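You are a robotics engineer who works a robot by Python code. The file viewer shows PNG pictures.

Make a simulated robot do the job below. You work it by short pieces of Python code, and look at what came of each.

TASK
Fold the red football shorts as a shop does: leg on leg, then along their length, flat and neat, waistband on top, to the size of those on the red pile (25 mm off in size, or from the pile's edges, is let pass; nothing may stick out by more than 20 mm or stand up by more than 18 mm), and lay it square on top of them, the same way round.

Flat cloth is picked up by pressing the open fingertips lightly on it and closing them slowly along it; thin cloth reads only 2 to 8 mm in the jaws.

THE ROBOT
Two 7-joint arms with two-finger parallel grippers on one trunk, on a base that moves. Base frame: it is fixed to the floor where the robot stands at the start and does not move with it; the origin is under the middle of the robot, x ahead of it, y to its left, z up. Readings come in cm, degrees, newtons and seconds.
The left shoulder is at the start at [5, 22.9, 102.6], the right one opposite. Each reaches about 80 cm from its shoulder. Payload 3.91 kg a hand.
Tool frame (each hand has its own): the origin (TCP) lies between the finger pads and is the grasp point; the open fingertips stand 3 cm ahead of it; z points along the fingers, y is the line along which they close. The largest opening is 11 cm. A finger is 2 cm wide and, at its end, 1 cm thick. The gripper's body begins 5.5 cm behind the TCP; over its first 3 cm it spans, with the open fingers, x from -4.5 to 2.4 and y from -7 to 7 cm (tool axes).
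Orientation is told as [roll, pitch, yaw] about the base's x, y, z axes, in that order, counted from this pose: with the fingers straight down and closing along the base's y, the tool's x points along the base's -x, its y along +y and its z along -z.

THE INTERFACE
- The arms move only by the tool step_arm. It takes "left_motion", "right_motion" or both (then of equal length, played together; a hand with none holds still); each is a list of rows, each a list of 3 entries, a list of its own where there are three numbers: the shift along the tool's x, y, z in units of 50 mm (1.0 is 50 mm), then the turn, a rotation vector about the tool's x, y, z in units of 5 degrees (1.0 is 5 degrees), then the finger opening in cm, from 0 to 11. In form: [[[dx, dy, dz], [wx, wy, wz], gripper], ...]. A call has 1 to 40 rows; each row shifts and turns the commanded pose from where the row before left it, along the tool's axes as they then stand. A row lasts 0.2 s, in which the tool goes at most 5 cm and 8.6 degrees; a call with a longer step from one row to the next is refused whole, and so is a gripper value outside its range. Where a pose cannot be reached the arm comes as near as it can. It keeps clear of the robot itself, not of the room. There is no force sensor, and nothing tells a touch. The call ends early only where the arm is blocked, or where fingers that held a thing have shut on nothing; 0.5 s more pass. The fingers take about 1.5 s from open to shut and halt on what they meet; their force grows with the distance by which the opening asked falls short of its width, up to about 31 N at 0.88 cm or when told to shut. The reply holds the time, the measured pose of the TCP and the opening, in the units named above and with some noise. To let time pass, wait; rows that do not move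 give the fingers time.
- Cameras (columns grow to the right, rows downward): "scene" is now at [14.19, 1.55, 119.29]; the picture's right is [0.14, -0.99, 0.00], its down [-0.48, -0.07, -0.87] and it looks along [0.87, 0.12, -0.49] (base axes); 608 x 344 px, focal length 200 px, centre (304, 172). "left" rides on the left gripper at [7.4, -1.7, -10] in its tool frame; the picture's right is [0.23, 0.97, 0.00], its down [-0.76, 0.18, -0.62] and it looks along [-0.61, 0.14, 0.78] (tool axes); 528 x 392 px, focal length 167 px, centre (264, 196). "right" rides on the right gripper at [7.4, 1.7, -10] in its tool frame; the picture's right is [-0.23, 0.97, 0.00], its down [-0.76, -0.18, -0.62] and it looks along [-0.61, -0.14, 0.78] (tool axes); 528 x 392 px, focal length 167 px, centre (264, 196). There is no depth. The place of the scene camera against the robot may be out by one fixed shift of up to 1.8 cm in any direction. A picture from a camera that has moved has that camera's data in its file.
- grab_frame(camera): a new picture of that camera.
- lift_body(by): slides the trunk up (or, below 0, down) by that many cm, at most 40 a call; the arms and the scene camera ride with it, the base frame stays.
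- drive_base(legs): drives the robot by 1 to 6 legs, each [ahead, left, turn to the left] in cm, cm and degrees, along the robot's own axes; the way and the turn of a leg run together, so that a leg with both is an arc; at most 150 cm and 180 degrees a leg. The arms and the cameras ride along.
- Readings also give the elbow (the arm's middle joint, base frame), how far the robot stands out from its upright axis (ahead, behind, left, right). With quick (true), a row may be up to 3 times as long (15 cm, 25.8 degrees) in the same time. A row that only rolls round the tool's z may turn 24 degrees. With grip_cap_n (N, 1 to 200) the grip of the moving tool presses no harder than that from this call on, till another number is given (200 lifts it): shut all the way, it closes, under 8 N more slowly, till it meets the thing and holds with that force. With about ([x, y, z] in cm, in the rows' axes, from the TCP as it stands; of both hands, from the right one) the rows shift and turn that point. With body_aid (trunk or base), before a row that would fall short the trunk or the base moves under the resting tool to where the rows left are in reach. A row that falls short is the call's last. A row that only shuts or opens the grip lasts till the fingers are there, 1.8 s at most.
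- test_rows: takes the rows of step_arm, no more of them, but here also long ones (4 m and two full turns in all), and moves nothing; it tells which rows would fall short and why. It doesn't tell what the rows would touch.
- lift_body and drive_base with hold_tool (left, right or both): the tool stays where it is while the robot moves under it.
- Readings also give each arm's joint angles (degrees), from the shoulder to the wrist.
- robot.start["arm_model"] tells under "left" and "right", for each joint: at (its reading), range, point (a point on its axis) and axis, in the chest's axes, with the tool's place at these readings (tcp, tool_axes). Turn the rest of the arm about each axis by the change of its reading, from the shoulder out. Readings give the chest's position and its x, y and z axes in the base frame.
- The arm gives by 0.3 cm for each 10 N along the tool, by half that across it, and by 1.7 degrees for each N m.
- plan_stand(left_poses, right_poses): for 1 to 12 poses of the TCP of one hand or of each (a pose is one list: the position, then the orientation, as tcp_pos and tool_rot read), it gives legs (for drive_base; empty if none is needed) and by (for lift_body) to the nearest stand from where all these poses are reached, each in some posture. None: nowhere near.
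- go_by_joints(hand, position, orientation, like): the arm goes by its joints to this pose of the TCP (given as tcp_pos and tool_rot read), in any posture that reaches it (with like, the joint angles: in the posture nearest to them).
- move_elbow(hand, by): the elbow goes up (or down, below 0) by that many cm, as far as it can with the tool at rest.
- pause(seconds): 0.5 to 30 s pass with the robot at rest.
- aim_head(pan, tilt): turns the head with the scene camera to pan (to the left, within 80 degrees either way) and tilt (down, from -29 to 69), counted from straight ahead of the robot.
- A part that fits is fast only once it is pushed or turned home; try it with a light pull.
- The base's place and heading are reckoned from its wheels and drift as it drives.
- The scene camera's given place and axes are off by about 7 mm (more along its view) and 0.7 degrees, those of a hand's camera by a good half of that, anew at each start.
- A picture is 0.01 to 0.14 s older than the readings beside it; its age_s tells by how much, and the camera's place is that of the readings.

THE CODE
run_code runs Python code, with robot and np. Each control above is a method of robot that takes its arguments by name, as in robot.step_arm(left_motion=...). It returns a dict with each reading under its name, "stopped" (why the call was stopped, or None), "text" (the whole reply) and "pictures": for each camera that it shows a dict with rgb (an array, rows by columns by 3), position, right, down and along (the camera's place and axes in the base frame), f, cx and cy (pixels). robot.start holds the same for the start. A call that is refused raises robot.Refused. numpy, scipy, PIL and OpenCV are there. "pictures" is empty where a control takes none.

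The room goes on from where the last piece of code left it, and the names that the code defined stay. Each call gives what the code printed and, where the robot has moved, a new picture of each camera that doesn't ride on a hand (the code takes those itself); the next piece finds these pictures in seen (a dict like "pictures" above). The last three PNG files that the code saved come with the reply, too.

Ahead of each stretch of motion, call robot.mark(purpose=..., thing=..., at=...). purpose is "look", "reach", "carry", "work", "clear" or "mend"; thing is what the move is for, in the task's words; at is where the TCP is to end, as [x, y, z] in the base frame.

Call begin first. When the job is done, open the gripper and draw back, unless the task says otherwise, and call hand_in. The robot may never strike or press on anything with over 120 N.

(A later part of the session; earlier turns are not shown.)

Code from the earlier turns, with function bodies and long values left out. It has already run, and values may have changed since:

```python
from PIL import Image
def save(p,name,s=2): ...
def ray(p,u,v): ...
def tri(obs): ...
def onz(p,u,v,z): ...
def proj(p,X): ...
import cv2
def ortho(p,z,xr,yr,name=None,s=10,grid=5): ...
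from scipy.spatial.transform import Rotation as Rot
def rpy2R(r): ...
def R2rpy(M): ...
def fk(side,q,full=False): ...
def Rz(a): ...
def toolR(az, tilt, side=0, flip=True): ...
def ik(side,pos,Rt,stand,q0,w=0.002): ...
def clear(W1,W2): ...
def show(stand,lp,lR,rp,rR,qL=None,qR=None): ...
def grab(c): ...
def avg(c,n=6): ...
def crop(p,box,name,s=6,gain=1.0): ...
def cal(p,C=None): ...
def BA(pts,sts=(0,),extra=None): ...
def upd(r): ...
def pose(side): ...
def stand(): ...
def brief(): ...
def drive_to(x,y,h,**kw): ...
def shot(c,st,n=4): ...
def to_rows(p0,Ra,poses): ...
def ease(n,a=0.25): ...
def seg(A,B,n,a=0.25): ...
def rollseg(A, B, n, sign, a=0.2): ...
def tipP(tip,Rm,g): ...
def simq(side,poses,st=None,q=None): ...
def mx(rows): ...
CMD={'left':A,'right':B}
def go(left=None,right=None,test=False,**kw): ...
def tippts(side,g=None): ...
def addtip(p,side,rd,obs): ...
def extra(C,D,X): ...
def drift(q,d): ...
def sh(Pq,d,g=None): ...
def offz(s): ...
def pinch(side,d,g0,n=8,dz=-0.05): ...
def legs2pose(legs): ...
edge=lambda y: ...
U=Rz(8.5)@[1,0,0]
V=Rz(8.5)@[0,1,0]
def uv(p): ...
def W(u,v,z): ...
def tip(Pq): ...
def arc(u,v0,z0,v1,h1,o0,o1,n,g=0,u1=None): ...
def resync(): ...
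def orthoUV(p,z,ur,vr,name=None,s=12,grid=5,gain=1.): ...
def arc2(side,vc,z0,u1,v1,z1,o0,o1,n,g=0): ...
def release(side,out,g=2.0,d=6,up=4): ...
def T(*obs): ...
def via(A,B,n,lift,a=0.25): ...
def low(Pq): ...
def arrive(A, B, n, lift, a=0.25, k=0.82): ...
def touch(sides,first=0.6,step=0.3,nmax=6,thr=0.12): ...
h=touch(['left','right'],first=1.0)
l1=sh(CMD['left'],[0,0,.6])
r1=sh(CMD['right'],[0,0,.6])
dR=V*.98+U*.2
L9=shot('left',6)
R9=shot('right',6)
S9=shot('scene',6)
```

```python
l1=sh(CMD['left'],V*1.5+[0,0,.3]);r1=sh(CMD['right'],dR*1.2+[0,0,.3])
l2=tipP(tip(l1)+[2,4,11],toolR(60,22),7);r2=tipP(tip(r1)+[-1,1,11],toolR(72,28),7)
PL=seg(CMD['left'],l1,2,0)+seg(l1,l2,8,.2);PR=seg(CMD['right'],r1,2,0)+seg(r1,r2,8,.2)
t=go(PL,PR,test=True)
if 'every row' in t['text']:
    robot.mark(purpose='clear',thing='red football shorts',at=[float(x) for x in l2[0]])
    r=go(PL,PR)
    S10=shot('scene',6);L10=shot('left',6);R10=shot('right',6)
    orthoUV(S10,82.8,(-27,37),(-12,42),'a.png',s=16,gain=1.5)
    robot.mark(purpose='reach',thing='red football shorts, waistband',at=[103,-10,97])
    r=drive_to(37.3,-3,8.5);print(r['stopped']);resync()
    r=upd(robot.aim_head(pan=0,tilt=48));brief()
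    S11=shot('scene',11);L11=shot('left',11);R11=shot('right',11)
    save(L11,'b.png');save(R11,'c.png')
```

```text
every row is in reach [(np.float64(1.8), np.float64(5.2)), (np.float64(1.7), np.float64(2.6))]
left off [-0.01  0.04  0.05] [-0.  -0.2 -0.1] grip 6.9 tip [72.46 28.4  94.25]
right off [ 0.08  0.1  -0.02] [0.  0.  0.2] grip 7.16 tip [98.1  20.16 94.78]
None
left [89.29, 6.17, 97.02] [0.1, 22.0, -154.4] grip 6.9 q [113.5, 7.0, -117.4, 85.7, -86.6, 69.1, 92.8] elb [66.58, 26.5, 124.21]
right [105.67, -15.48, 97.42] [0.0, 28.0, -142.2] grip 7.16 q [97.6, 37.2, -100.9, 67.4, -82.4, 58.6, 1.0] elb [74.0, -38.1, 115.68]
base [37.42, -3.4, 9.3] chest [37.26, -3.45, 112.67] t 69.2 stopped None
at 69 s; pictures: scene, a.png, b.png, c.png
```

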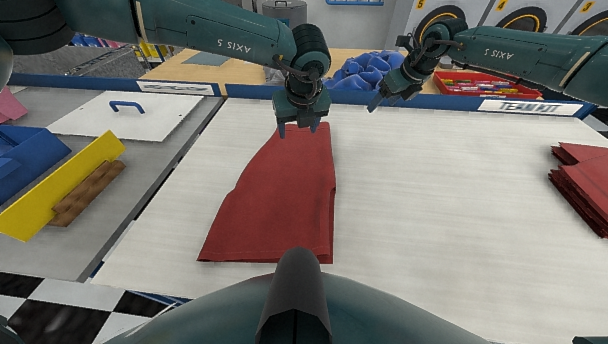

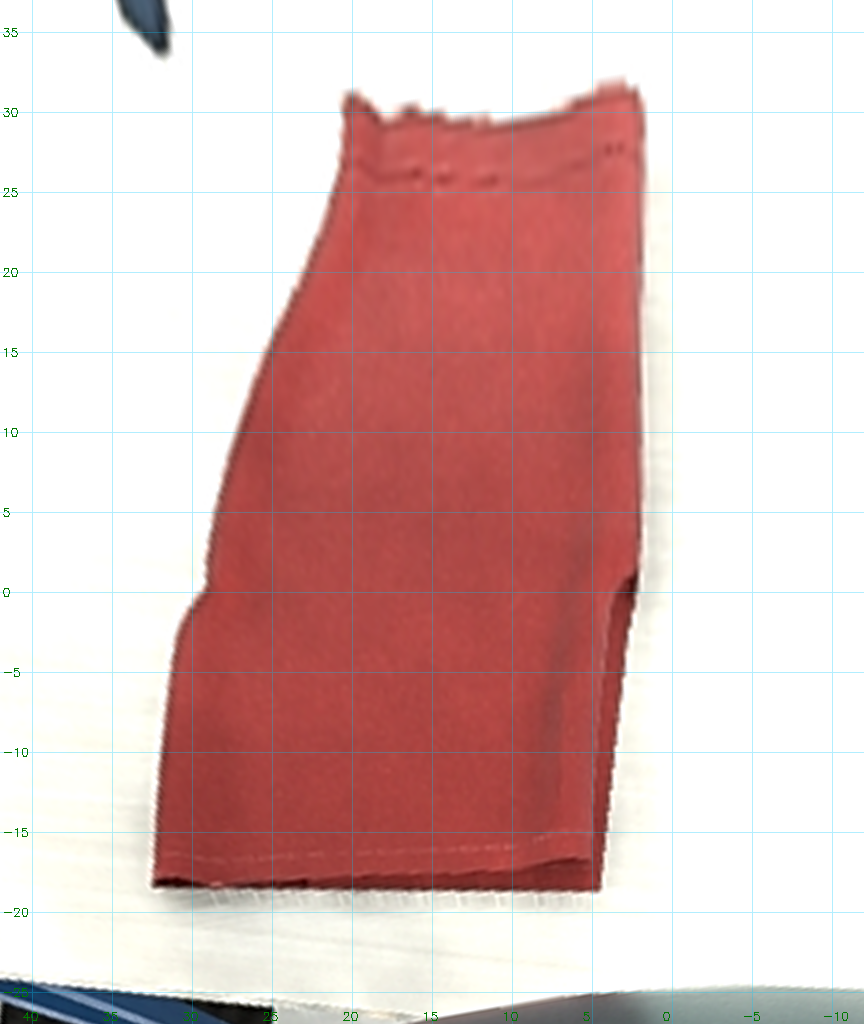

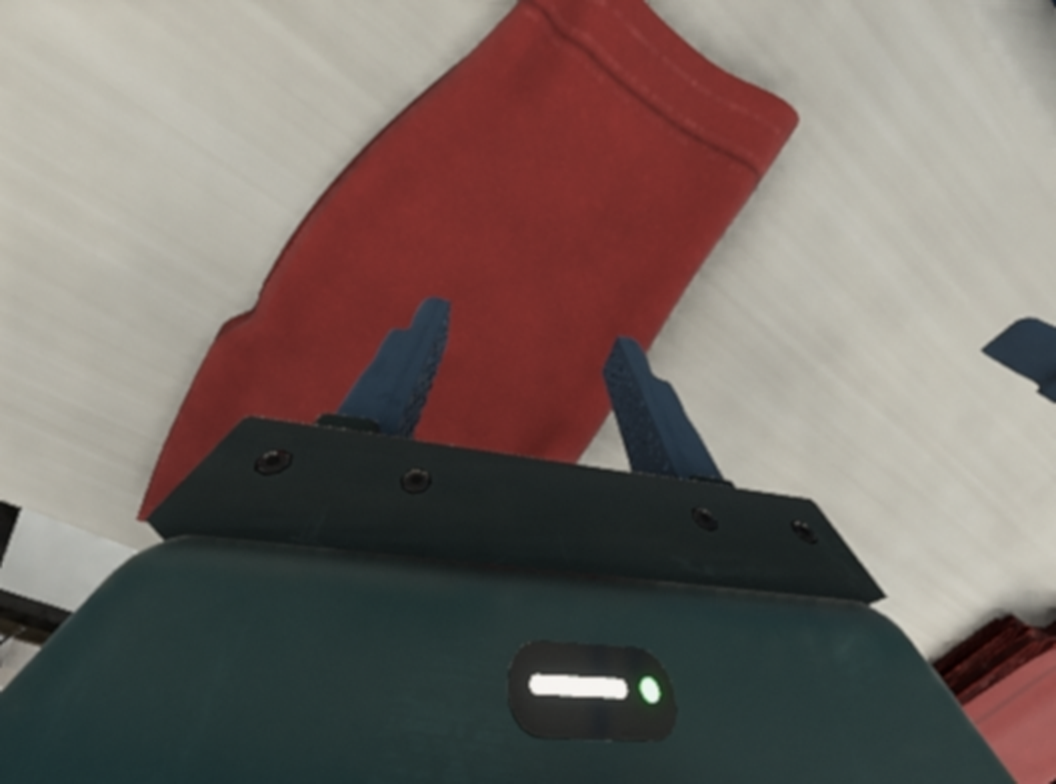

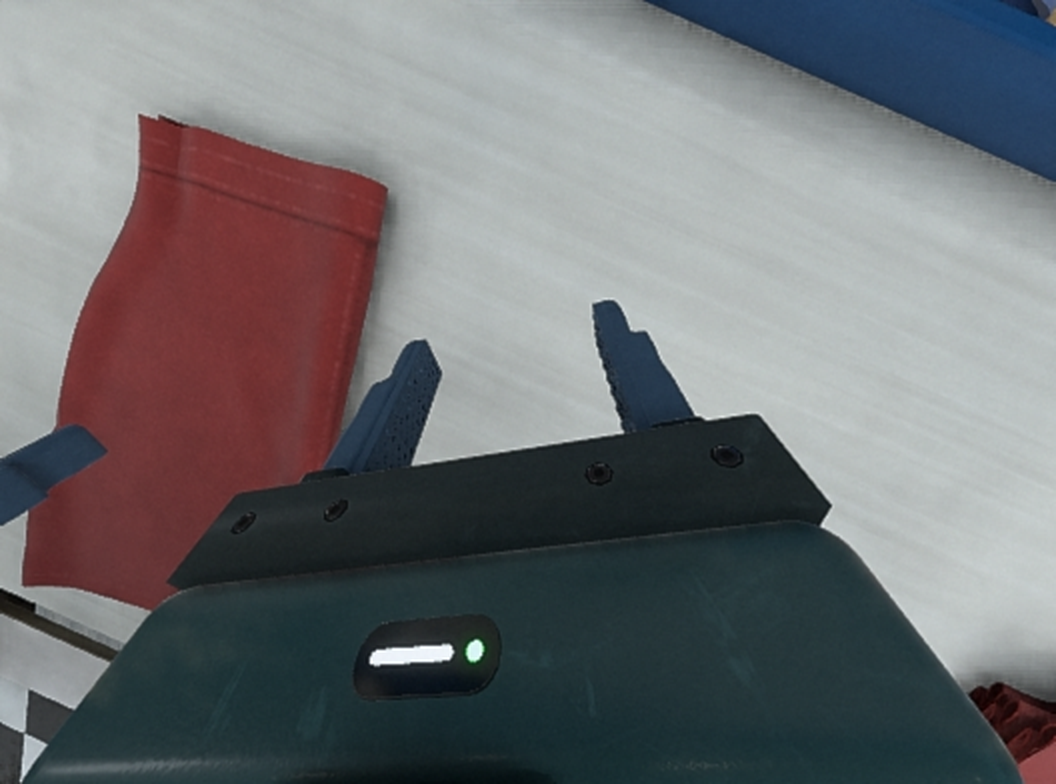

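```python
orthoUV(S11,82.8,(-27,37),(-12,42),'a.png',s=16,gain=1.5);orthoUV(L11,83,(-5,37),(-8,38),'b.png',s=20,gain=1.6);orthoUV(R11,83.3,(-5,37),(-8,38),'c.png',s=20,gain=1.5)
print('fold corner',T((L11,399.5,59),(R11,194,93.5),(S11,329,122.3)))
print('band at fold',T((L11,380,87),(R11,188.5,121)))
print('hem outer',T((L11,68.5,259.5),(R11,11,292.5),(S11,196.3,260.5)))
```

```text
fold corner (array([29.26,  2.26, 84.34]), [0.18, 0.1, 0.12])
band at fold (array([25.48,  2.33, 84.36]), [0.19, 0.19])
hem outer (array([-18.6 ,  31.66,  85.03]), [0.92, 0.94, 0.36])
at 69 s; pictures: a.png, b.png, c.png
```

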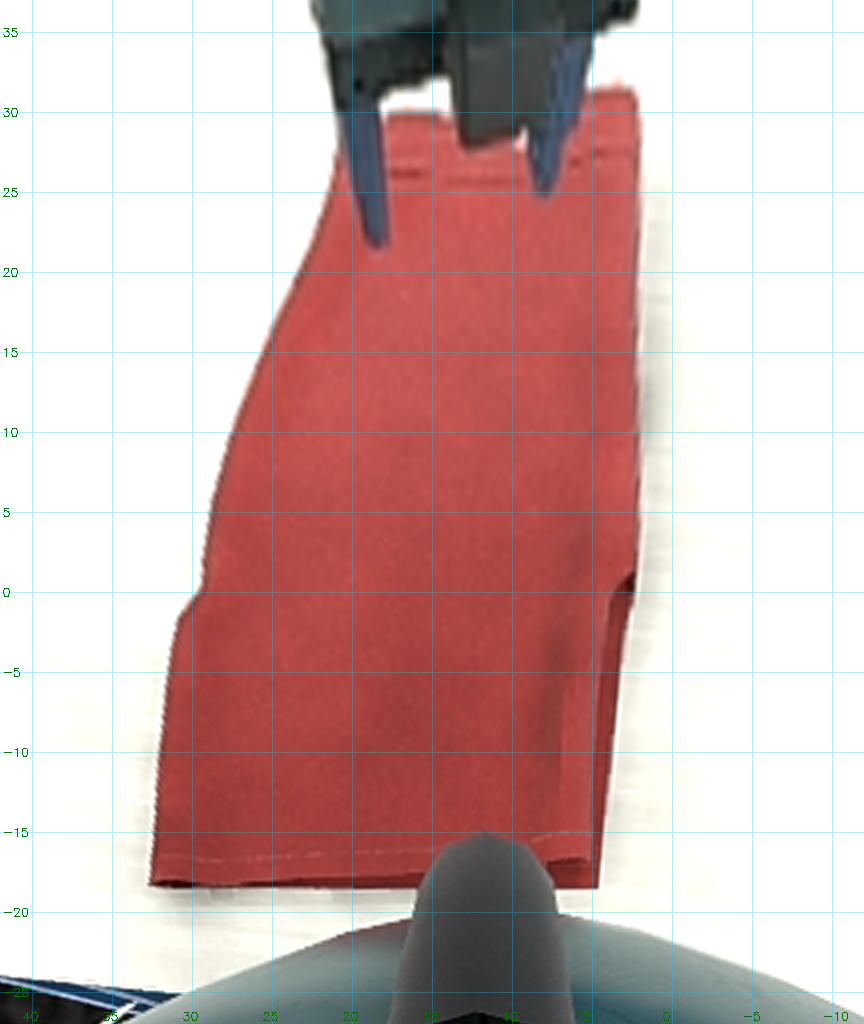

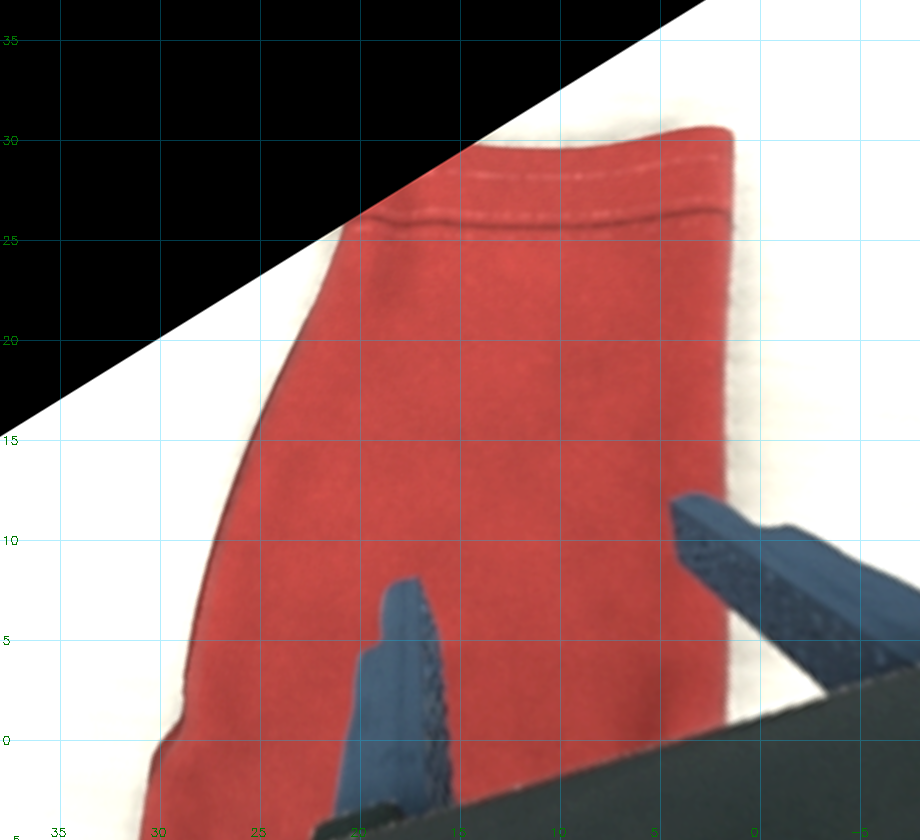

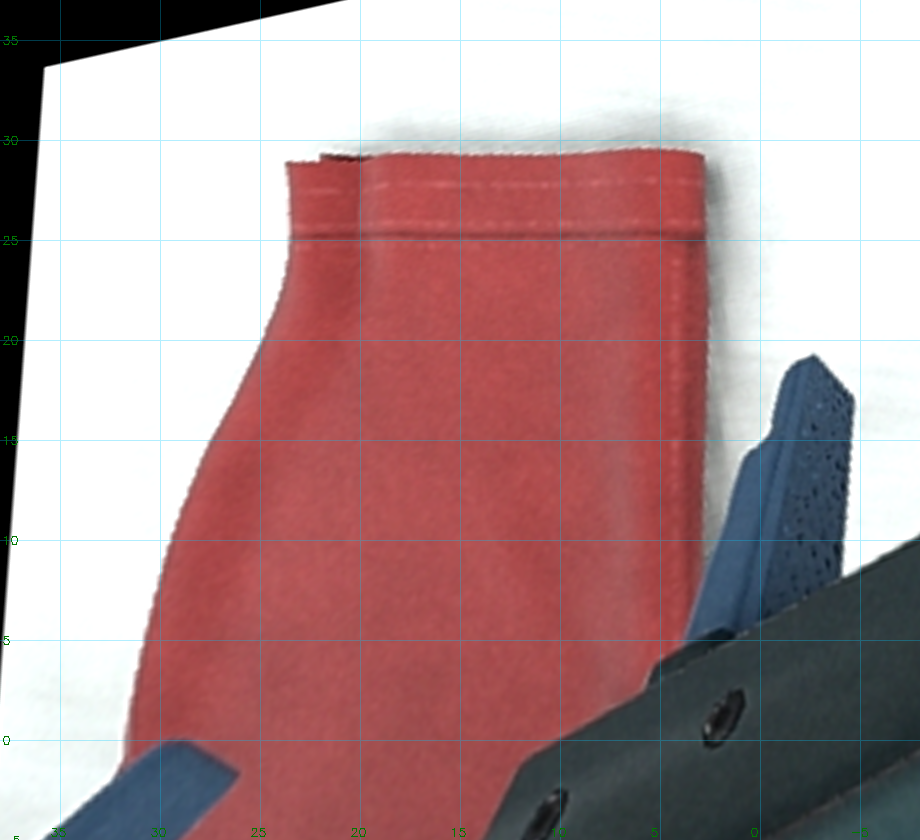

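```python
RL2=toolR(8.5-26,35,-4);RR2=toolR(8.5+26,35,4)
def tipFromContact(c,Rm):
    x=Rm[:,0]*np.sign(Rm[2,0]);return np.array(c)+x*0.95
GL=tipP(tipFromContact(W(26.9,18.7,82.7),RL2),RL2,4.8);GR=tipP(tipFromContact(W(27.0,3.5,83.1),RR2),RR2,4.8)
HL=sh(GL,[0,0,3.5]);HR=sh(GR,[0,0,3.5])
PL=arrive(CMD['left'],HL,14,1,k=.9);PR=arrive(CMD['right'],HR,14,1,k=.9)
cL=RL2[:,1]*-np.sign(RL2[:,1]@V);cR=RR2[:,1]*np.sign(RR2[:,1]@V)
t=go(PL+[GL,sh(GL,cL*1.7,1),sh(GL,cL*1.7+[0,0,4],1)],PR+[GR,sh(GR,cR*1.7,1),sh(GR,cR*1.7+[0,0,4],1)],test=True)
if 'every row' in t['text']:
    robot.mark(purpose='reach',thing='red football shorts, waistband',at=[float(x) for x in GR[0]])
    r=go(PL,PR);brief()
    L12=shot('left',11);R12=shot('right',11)
    save(L12,'a.png');save(R12,'b.png')
```

```text
every row is in reach [(np.float64(4.0), np.float64(4.6)), (np.float64(4.0), np.float64(0.9))]
left off [-0.   -0.05 -0.07] [ 0.   0.1 -0.1] grip 4.96 tip [107.31  15.25  86.68]
right off [ 0.03 -0.04 -0.04] [-0.1 -0.1 -0. ] grip 4.96 tip [109.61   0.85  87.11]
left [105.73, 15.93, 89.13] [4.9, 34.8, 165.2] grip 4.96 q [87.8, 13.0, -105.2, 45.9, -80.1, 42.2, 6.3] elb [67.92, 29.91, 111.03]
right [108.29, -0.26, 89.56] [-4.7, 34.9, -148.2] grip 4.96 q [86.4, 13.8, -100.1, 47.4, -87.4, 44.4, 10.5] elb [76.81, -25.81, 110.4]
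base [37.42, -3.4, 9.3] chest [37.26, -3.46, 112.67] t 72.3 stopped None
at 72 s; pictures: scene, a.png, b.png
```

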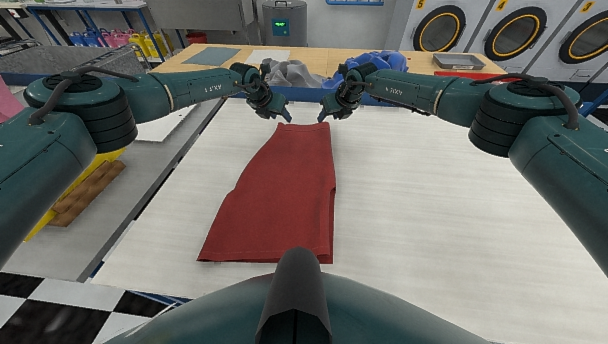

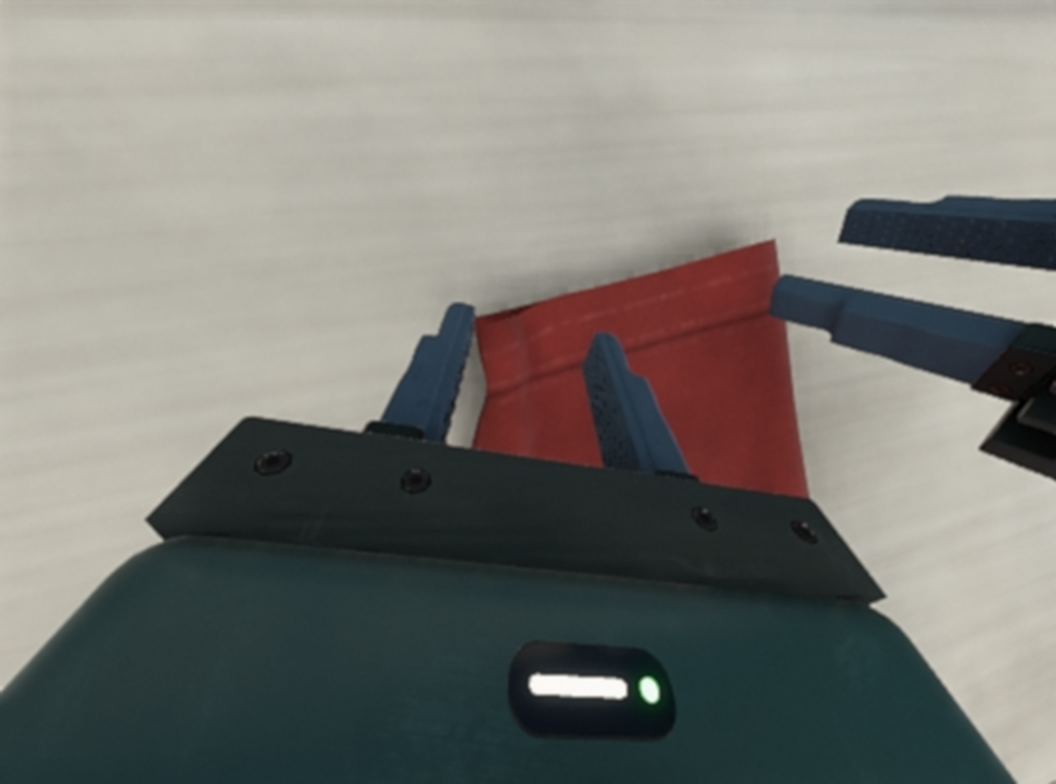

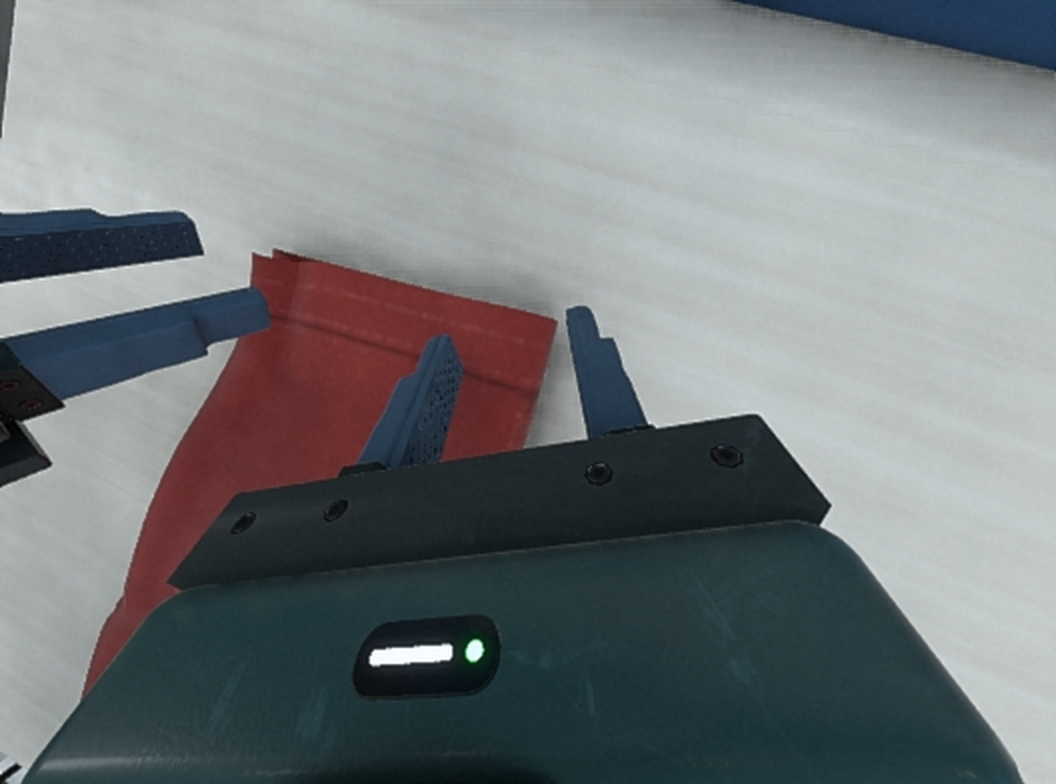

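```python
def overlay(p,Pq,name,box,s=6,gain=1.7,extra=()):
    q=cal(p);im=Image.fromarray(np.clip(p['rgb']*float(gain),0,255).astype('u1')).crop(box);im=np.ascontiguousarray(np.array(im.resize((im.width*s,im.height*s),Image.BICUBIC)))
    f=lambda X:tuple(int(round((a-b)*s)) for a,b in zip(proj(q,X),box[:2]))
    for P_ in (Pq if isinstance(Pq,list) else [Pq]):
        pp,Rm,g=P_
        for sg in(-1,1):
            c=[f(pp+Rm@[x,sg*(g/2+y),3]) for x,y in((1,0),(1,1),(-1,1),(-1,0))]
            cv2.polylines(im,[np.array(c)],True,(0,255,0),1);cv2.line(im,c[2],c[3],(255,255,0),2)
    for X_ in extra:cv2.circle(im,f(X_),4,(0,0,255),-1)
    Image.fromarray(im).save(name)
overlay(L12,GL,'a.png',(190,110,400,240));overlay(R12,GR,'b.png',(110,110,320,240))
print('upper outer',T((L12,237.5,159),(R12,126,126.5)));print('fold',T((L12,387,119.7),(R12,278.8,160.5)))
print('lower outer',uv(onz(cal(R12),136.5,124.5,83.3)))
```

```text
upper outer (array([28.9 , 20.22, 85.57]), [0.28, 0.28])
fold (array([29.3 ,  2.49, 84.45]), [0.04, 0.04])
lower outer [29.28 21.48]
at 72 s; pictures: a.png, b.png
```

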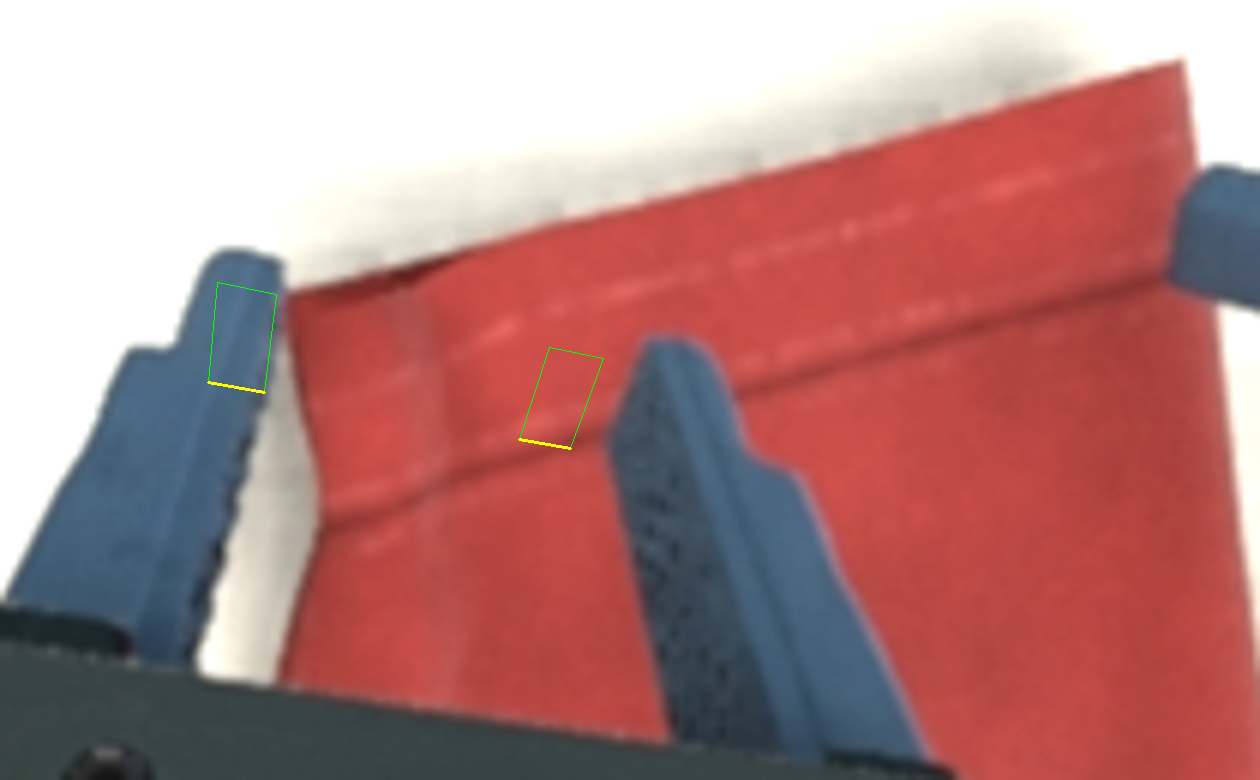

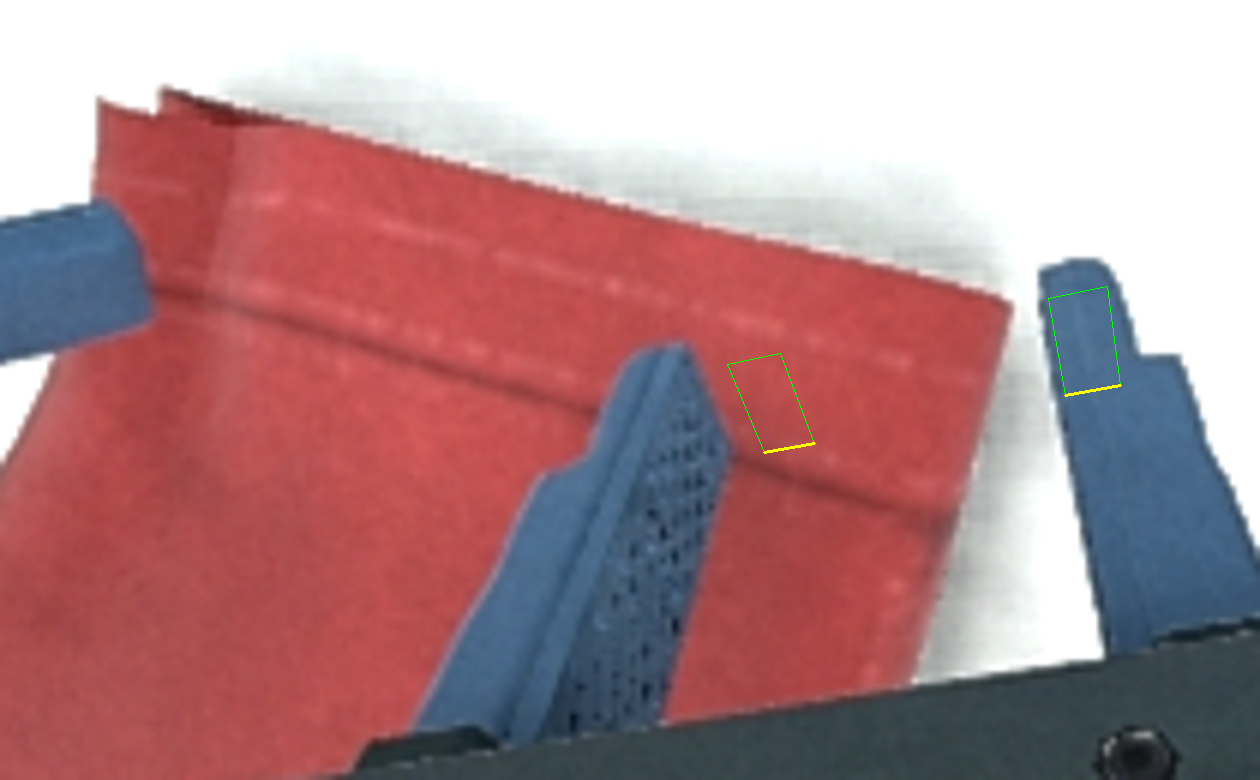

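```python
GR=sh(GR,V*.4-U*.2);GL=sh(GL,V*.15-U*.2)
r=go(seg(CMD['left'],sh(GL,[0,0,.5]),4),seg(CMD['right'],sh(GR,[0,0,.5]),4))
h=touch(['left','right'],first=.3,step=.3,thr=.15);print(h)
L13=shot('left',11);R13=shot('right',11)
crop(L13,(190,110,400,240),'a.png',6,1.7);crop(R13,(110,110,320,240),'b.png',6,1.7)
```

```text
left off [ 0.04 -0.05 -0.09] [-0.   0.  -0.1] grip 4.96 tip [107.14  15.37  83.66]
right off [ 0.01 -0.   -0.01] [-0.1 -0.1 -0. ] grip 4.96 tip [109.33   1.25  84.14]
left off [ 0.03  0.01 -0.01] [ 0.   0.1 -0.1] grip 4.96 tip [107.12  15.43  83.44]
right off [ 0.01 -0.03 -0.04] [-0.1 -0.  -0. ] grip 4.96 tip [109.33   1.22  83.81]
left off [ 0.07 -0.01  0.  ] [-0.  0. -0.] grip 4.96 tip [107.17  15.41  83.15]
right off [ 0.02 -0.03  0.  ] [-0.1 -0.  -0. ] grip 4.96 tip [109.34   1.22  83.55]
left off [-0.   -0.03  0.  ] [-0.1 -0.1 -0.1] grip 4.96 tip [107.1   15.38  82.85]
right off [ 0.01 -0.04  0.2 ] [ 0.1 -0.2 -0.1] grip 4.96 tip [109.34   1.22  83.45]
left off [ 0.03 -0.    0.23] [-0.3 -0.2 -0.1] grip 4.96 tip [107.14  15.4   82.79]
{'left': np.float64(81.96041828504113), 'right': np.float64(82.65191085315197)}
at 76 s; pictures: scene, a.png, b.png
```

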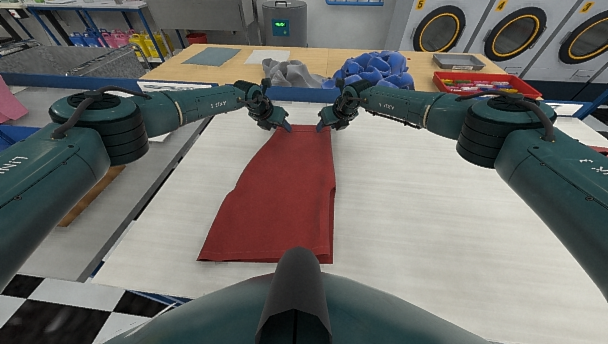

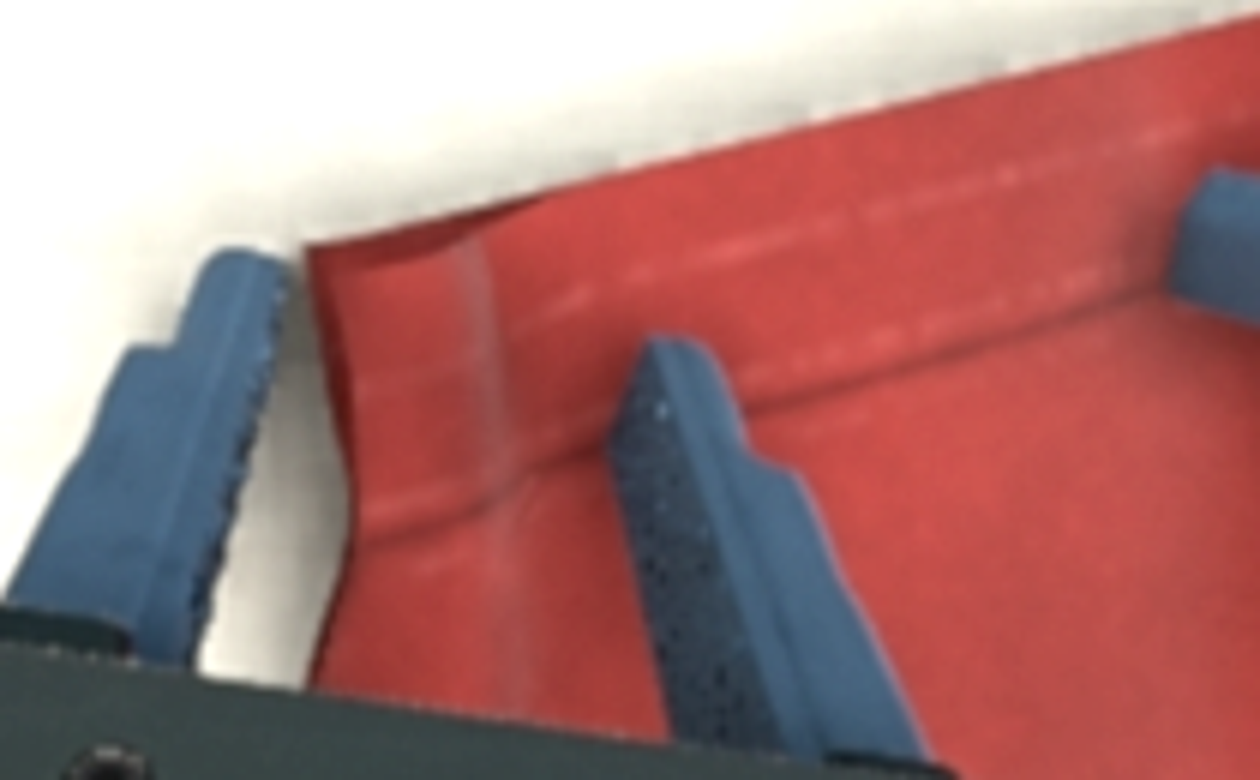

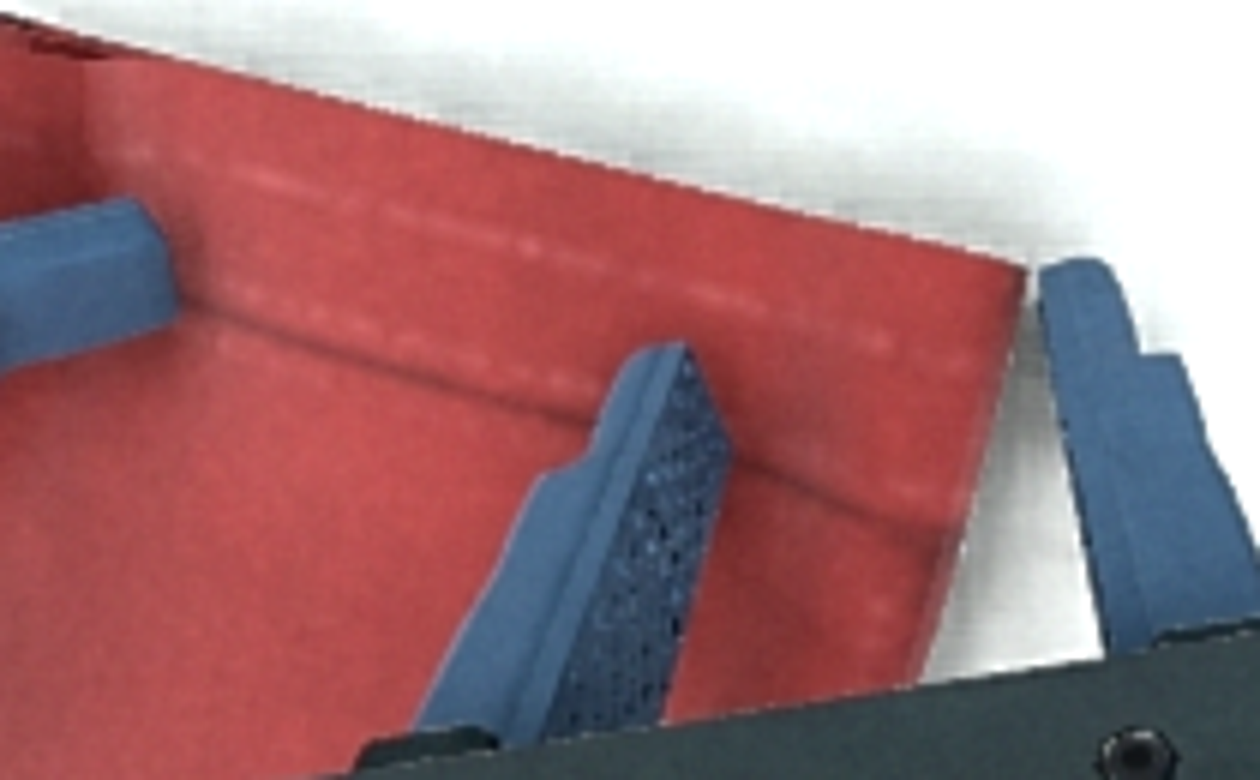

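```python
hz=lambda c:np.array([c[0],c[1],0])/np.hypot(c[0],c[1])
robot.mark(purpose='work',thing='red football shorts, pinch the waistband',at=[float(x) for x in CMD['right'][0]+hz(cR)*1.6])
r=go(pinch('left',hz(cL)*.8,4.8,dz=0),pinch('right',hz(cR)*.8,4.8,dz=0),grip_cap_n=16)
L13=shot('left',11);R13=shot('right',11)
crop(L13,(190,110,400,240),'a.png',6,1.7);crop(R13,(110,110,320,240),'b.png',6,1.7);brief()
```

```text
left off [-0.03  0.01  0.4 ] [-0.1 -0.4 -0. ] grip 0.88 tip [106.58  13.78  82.96]
right off [-0.06  0.    0.35] [ 0.4 -0.2  0.1] grip 0.52 tip [108.3    2.69  83.61]
left [104.97, 14.47, 85.4] [4.9, 35.3, 165.3] grip 0.88 q [84.5, 11.7, -107.1, 46.5, -83.1, 37.6, 10.0] elb [68.0, 29.2, 109.11]
right [106.97, 1.56, 86.05] [-5.1, 35.3, -148.3] grip 0.52 q [83.1, 11.9, -101.7, 47.5, -90.2, 40.4, 13.9] elb [76.69, -24.8, 108.6]
base [37.42, -3.4, 9.3] chest [37.14, -3.47, 112.68] t 78.7 stopped None
at 79 s; pictures: scene, a.png, b.png
```

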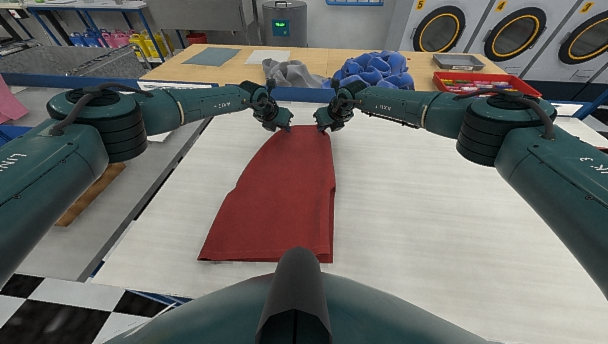

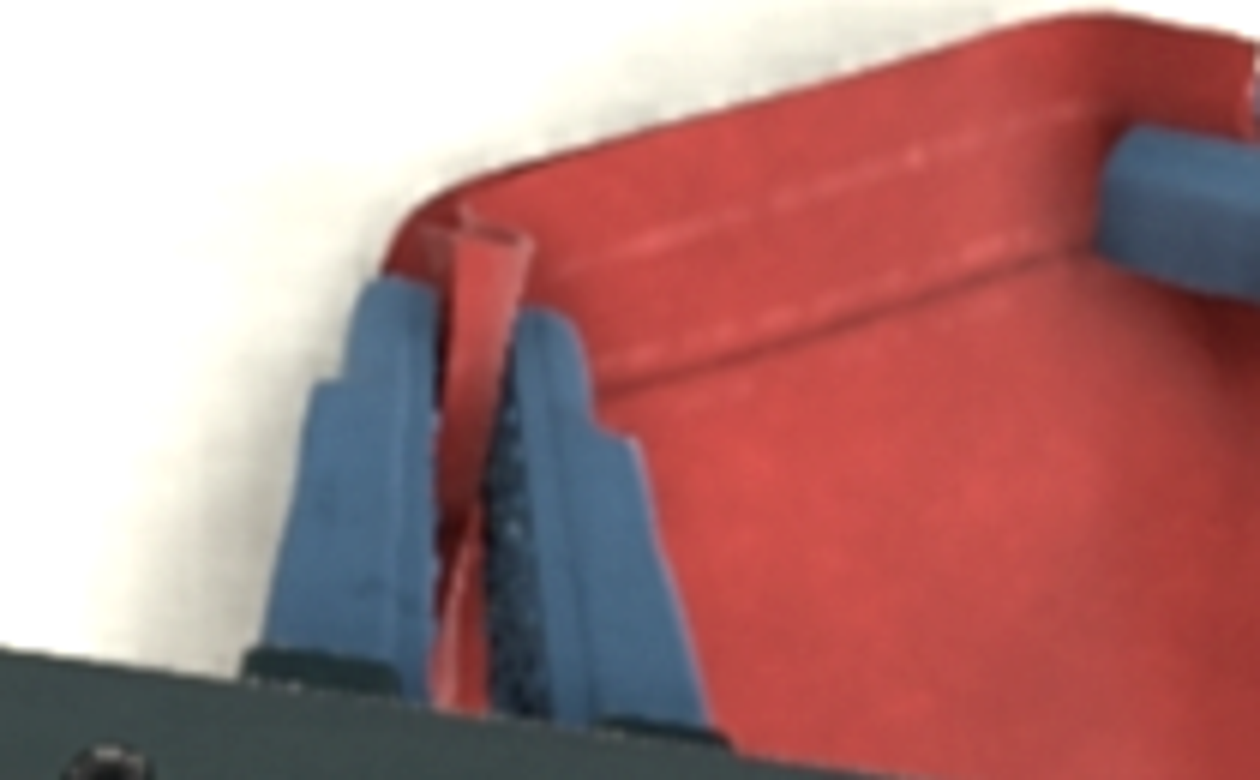

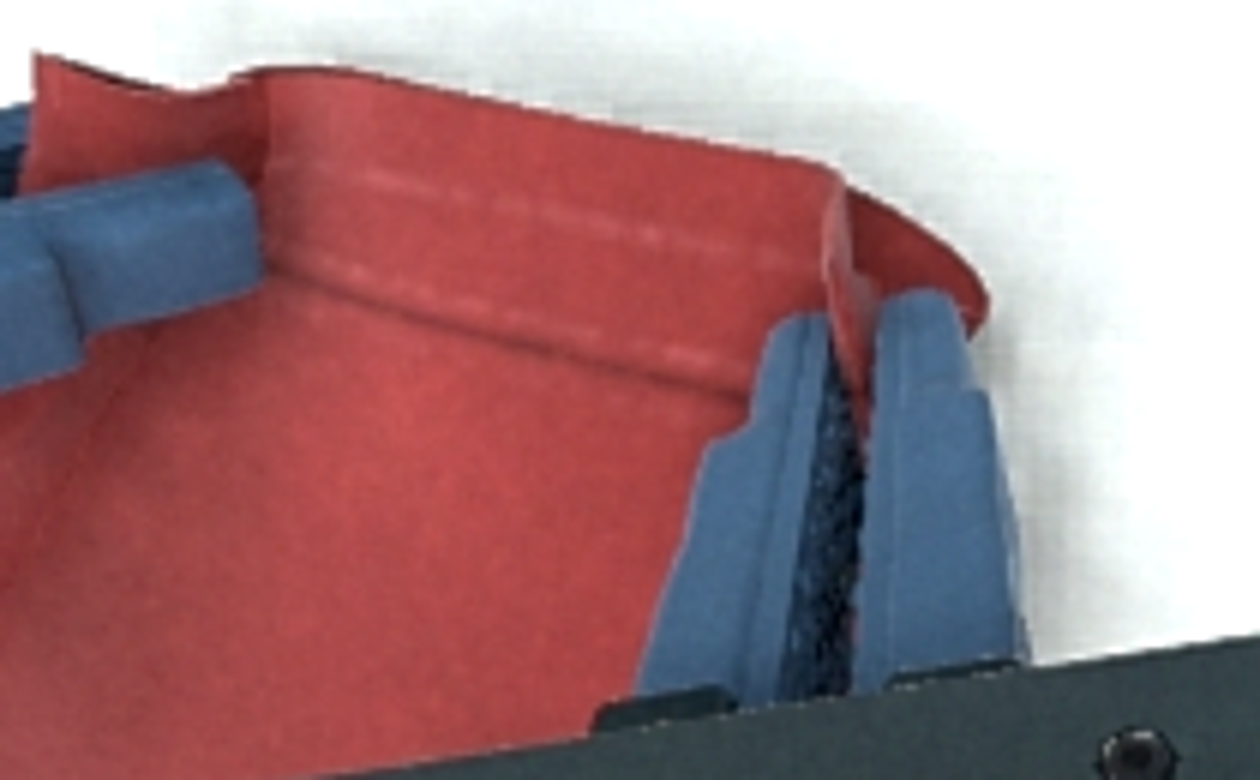

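```python
def rotV(a): return Rot.from_rotvec(-V*np.radians(a)).as_matrix()   # tips the fingers forward
G0={s:CMD[s] for s in CMD}
print((rotV(30)@G0['left'][1])[:,2],uv(tip(G0['left'])),uv(tip(G0['right'])))
def fp(side,du,h,rot,dv=0,g=0):
    return tipP(tip(G0[side])+U*du+V*dv+[0,0,h],rotV(rot)@G0[side][1],g)
robot.mark(purpose='work',thing='red football shorts, fold lengthwise',at=[float(x) for x in fp('right',-1.5,5,0)[0]])
r=go(seg(CMD['left'],fp('left',-1.5,5.4,0),6),seg(CMD['right'],fp('right',-1.5,5.3,0),6))
L13=shot('left',11);R13=shot('right',11);S13=shot('scene',11)
crop(L13,(170,70,430,250),'a.png',5,1.7);crop(R13,(90,70,350,250),'b.png',5,1.7);crop(S13,(245,85,365,175),'c.png',9,1.6)
```

```text
[ 0.86894751 -0.17629532 -0.46243938] [26.66 17.  ] [26.76  5.75]
left off [ 0.02  0.01 -0.19] [ 0.1 -0.   0. ] grip 0.68 tip [105.12  13.57  87.76]
right off [-0.01 -0.05  0.  ] [0.  0.  0.2] grip 0.54 tip [106.85   2.41  88.55]
at 80 s; pictures: scene, a.png, b.png, c.png
```

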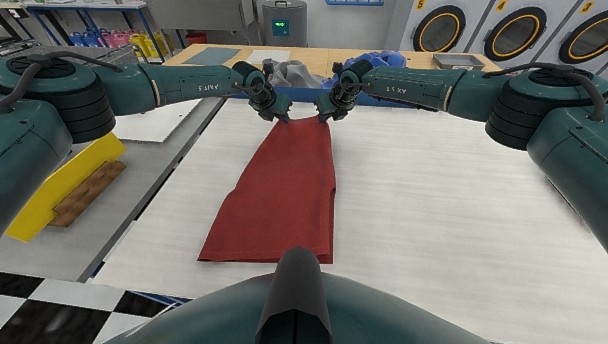

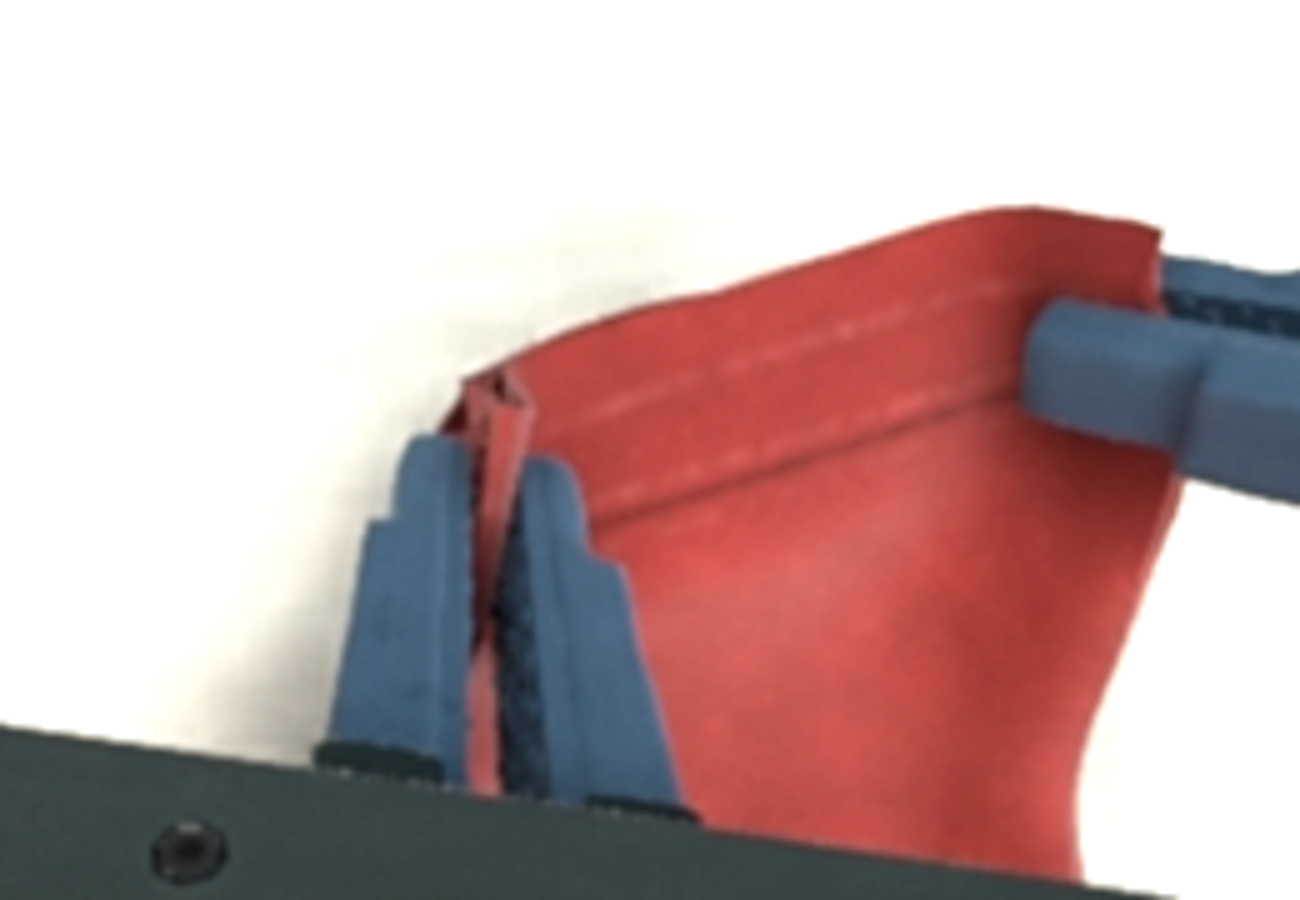

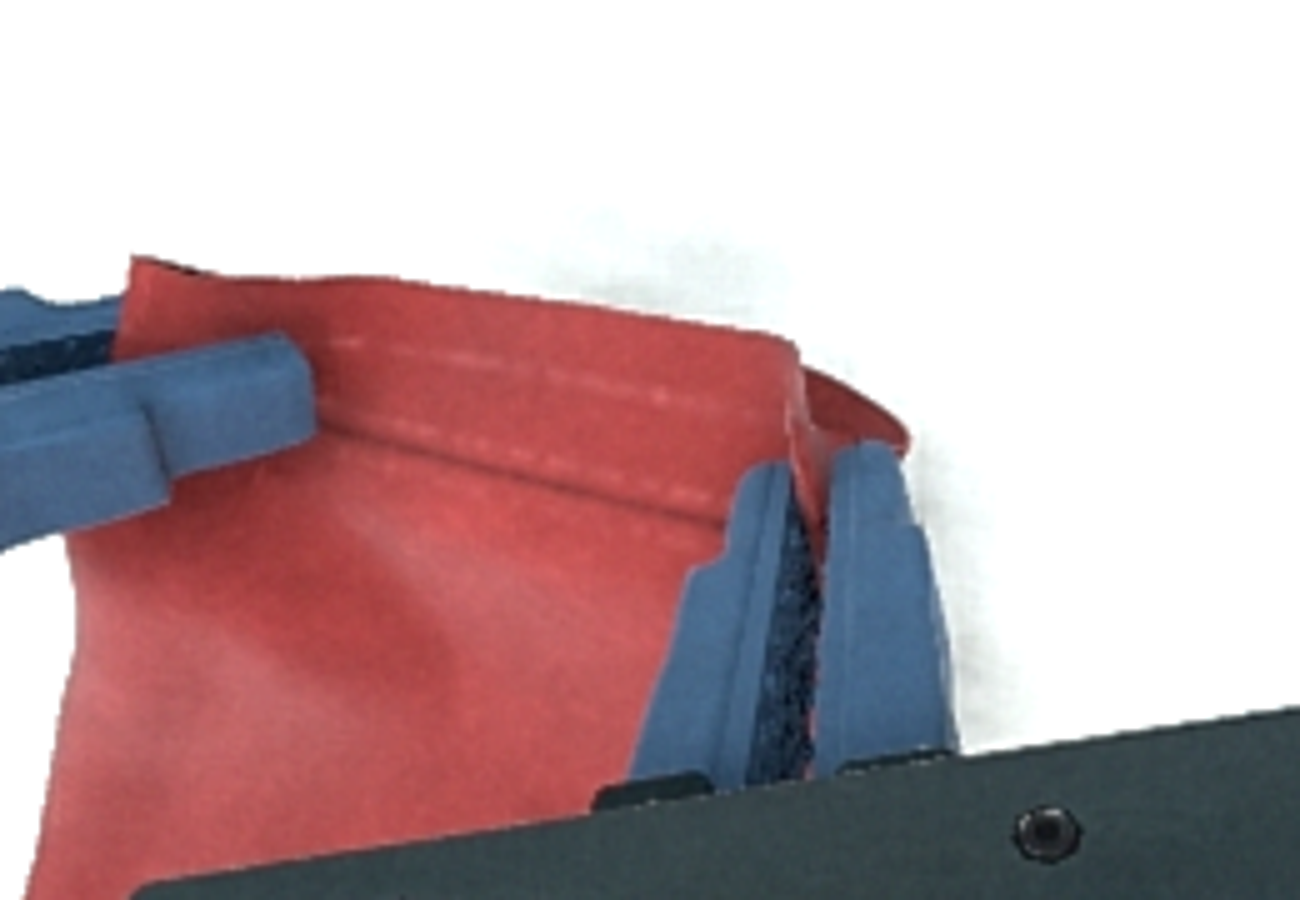

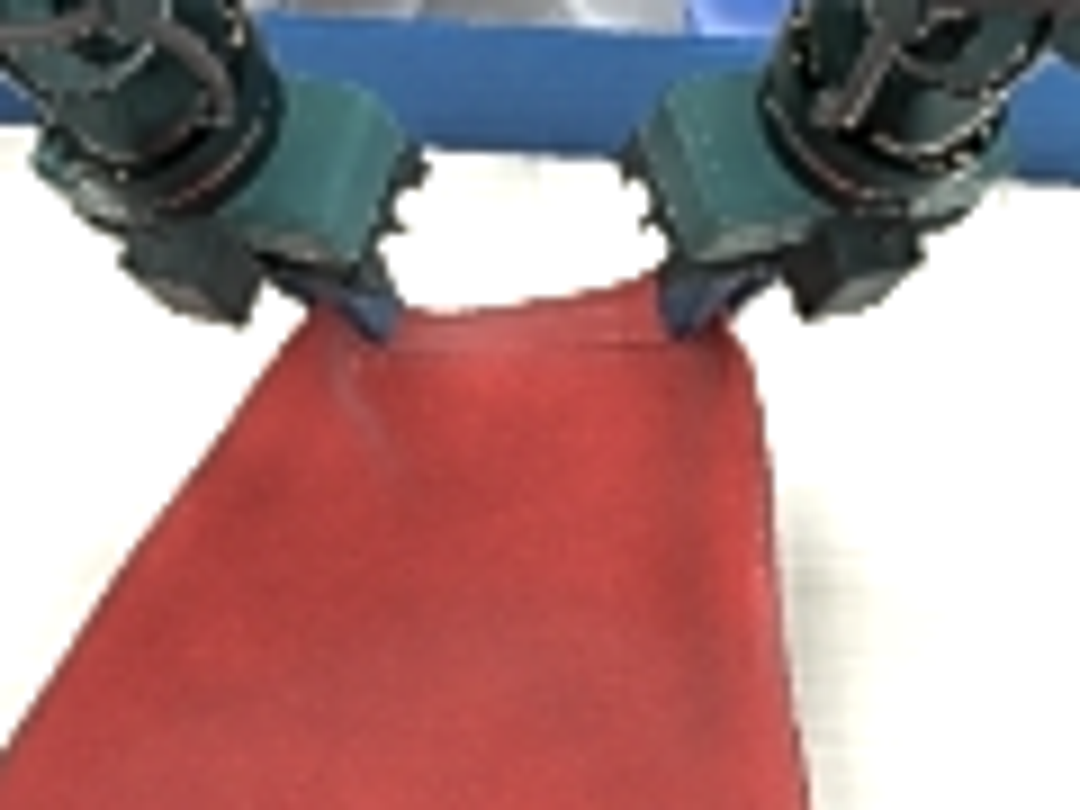

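```python
ex=[W(29,20.3,82.3),W(25,20.3,82.3),W(20,22.7,82.3),W(29,11,82.3),W(29,2,82.6)]
overlay(L13,CMD['left'],'a.png',(150,90,430,290),s=4,gain=1.2,extra=ex);overlay(R13,CMD['right'],'b.png',(60,90,350,290),s=4,gain=1.1,extra=ex)
overlay(S13,CMD['left'],'c.png',(235,95,355,185),s=9,gain=1.2,extra=ex)
```

```text
at 80 s; pictures: a.png, b.png, c.png
```

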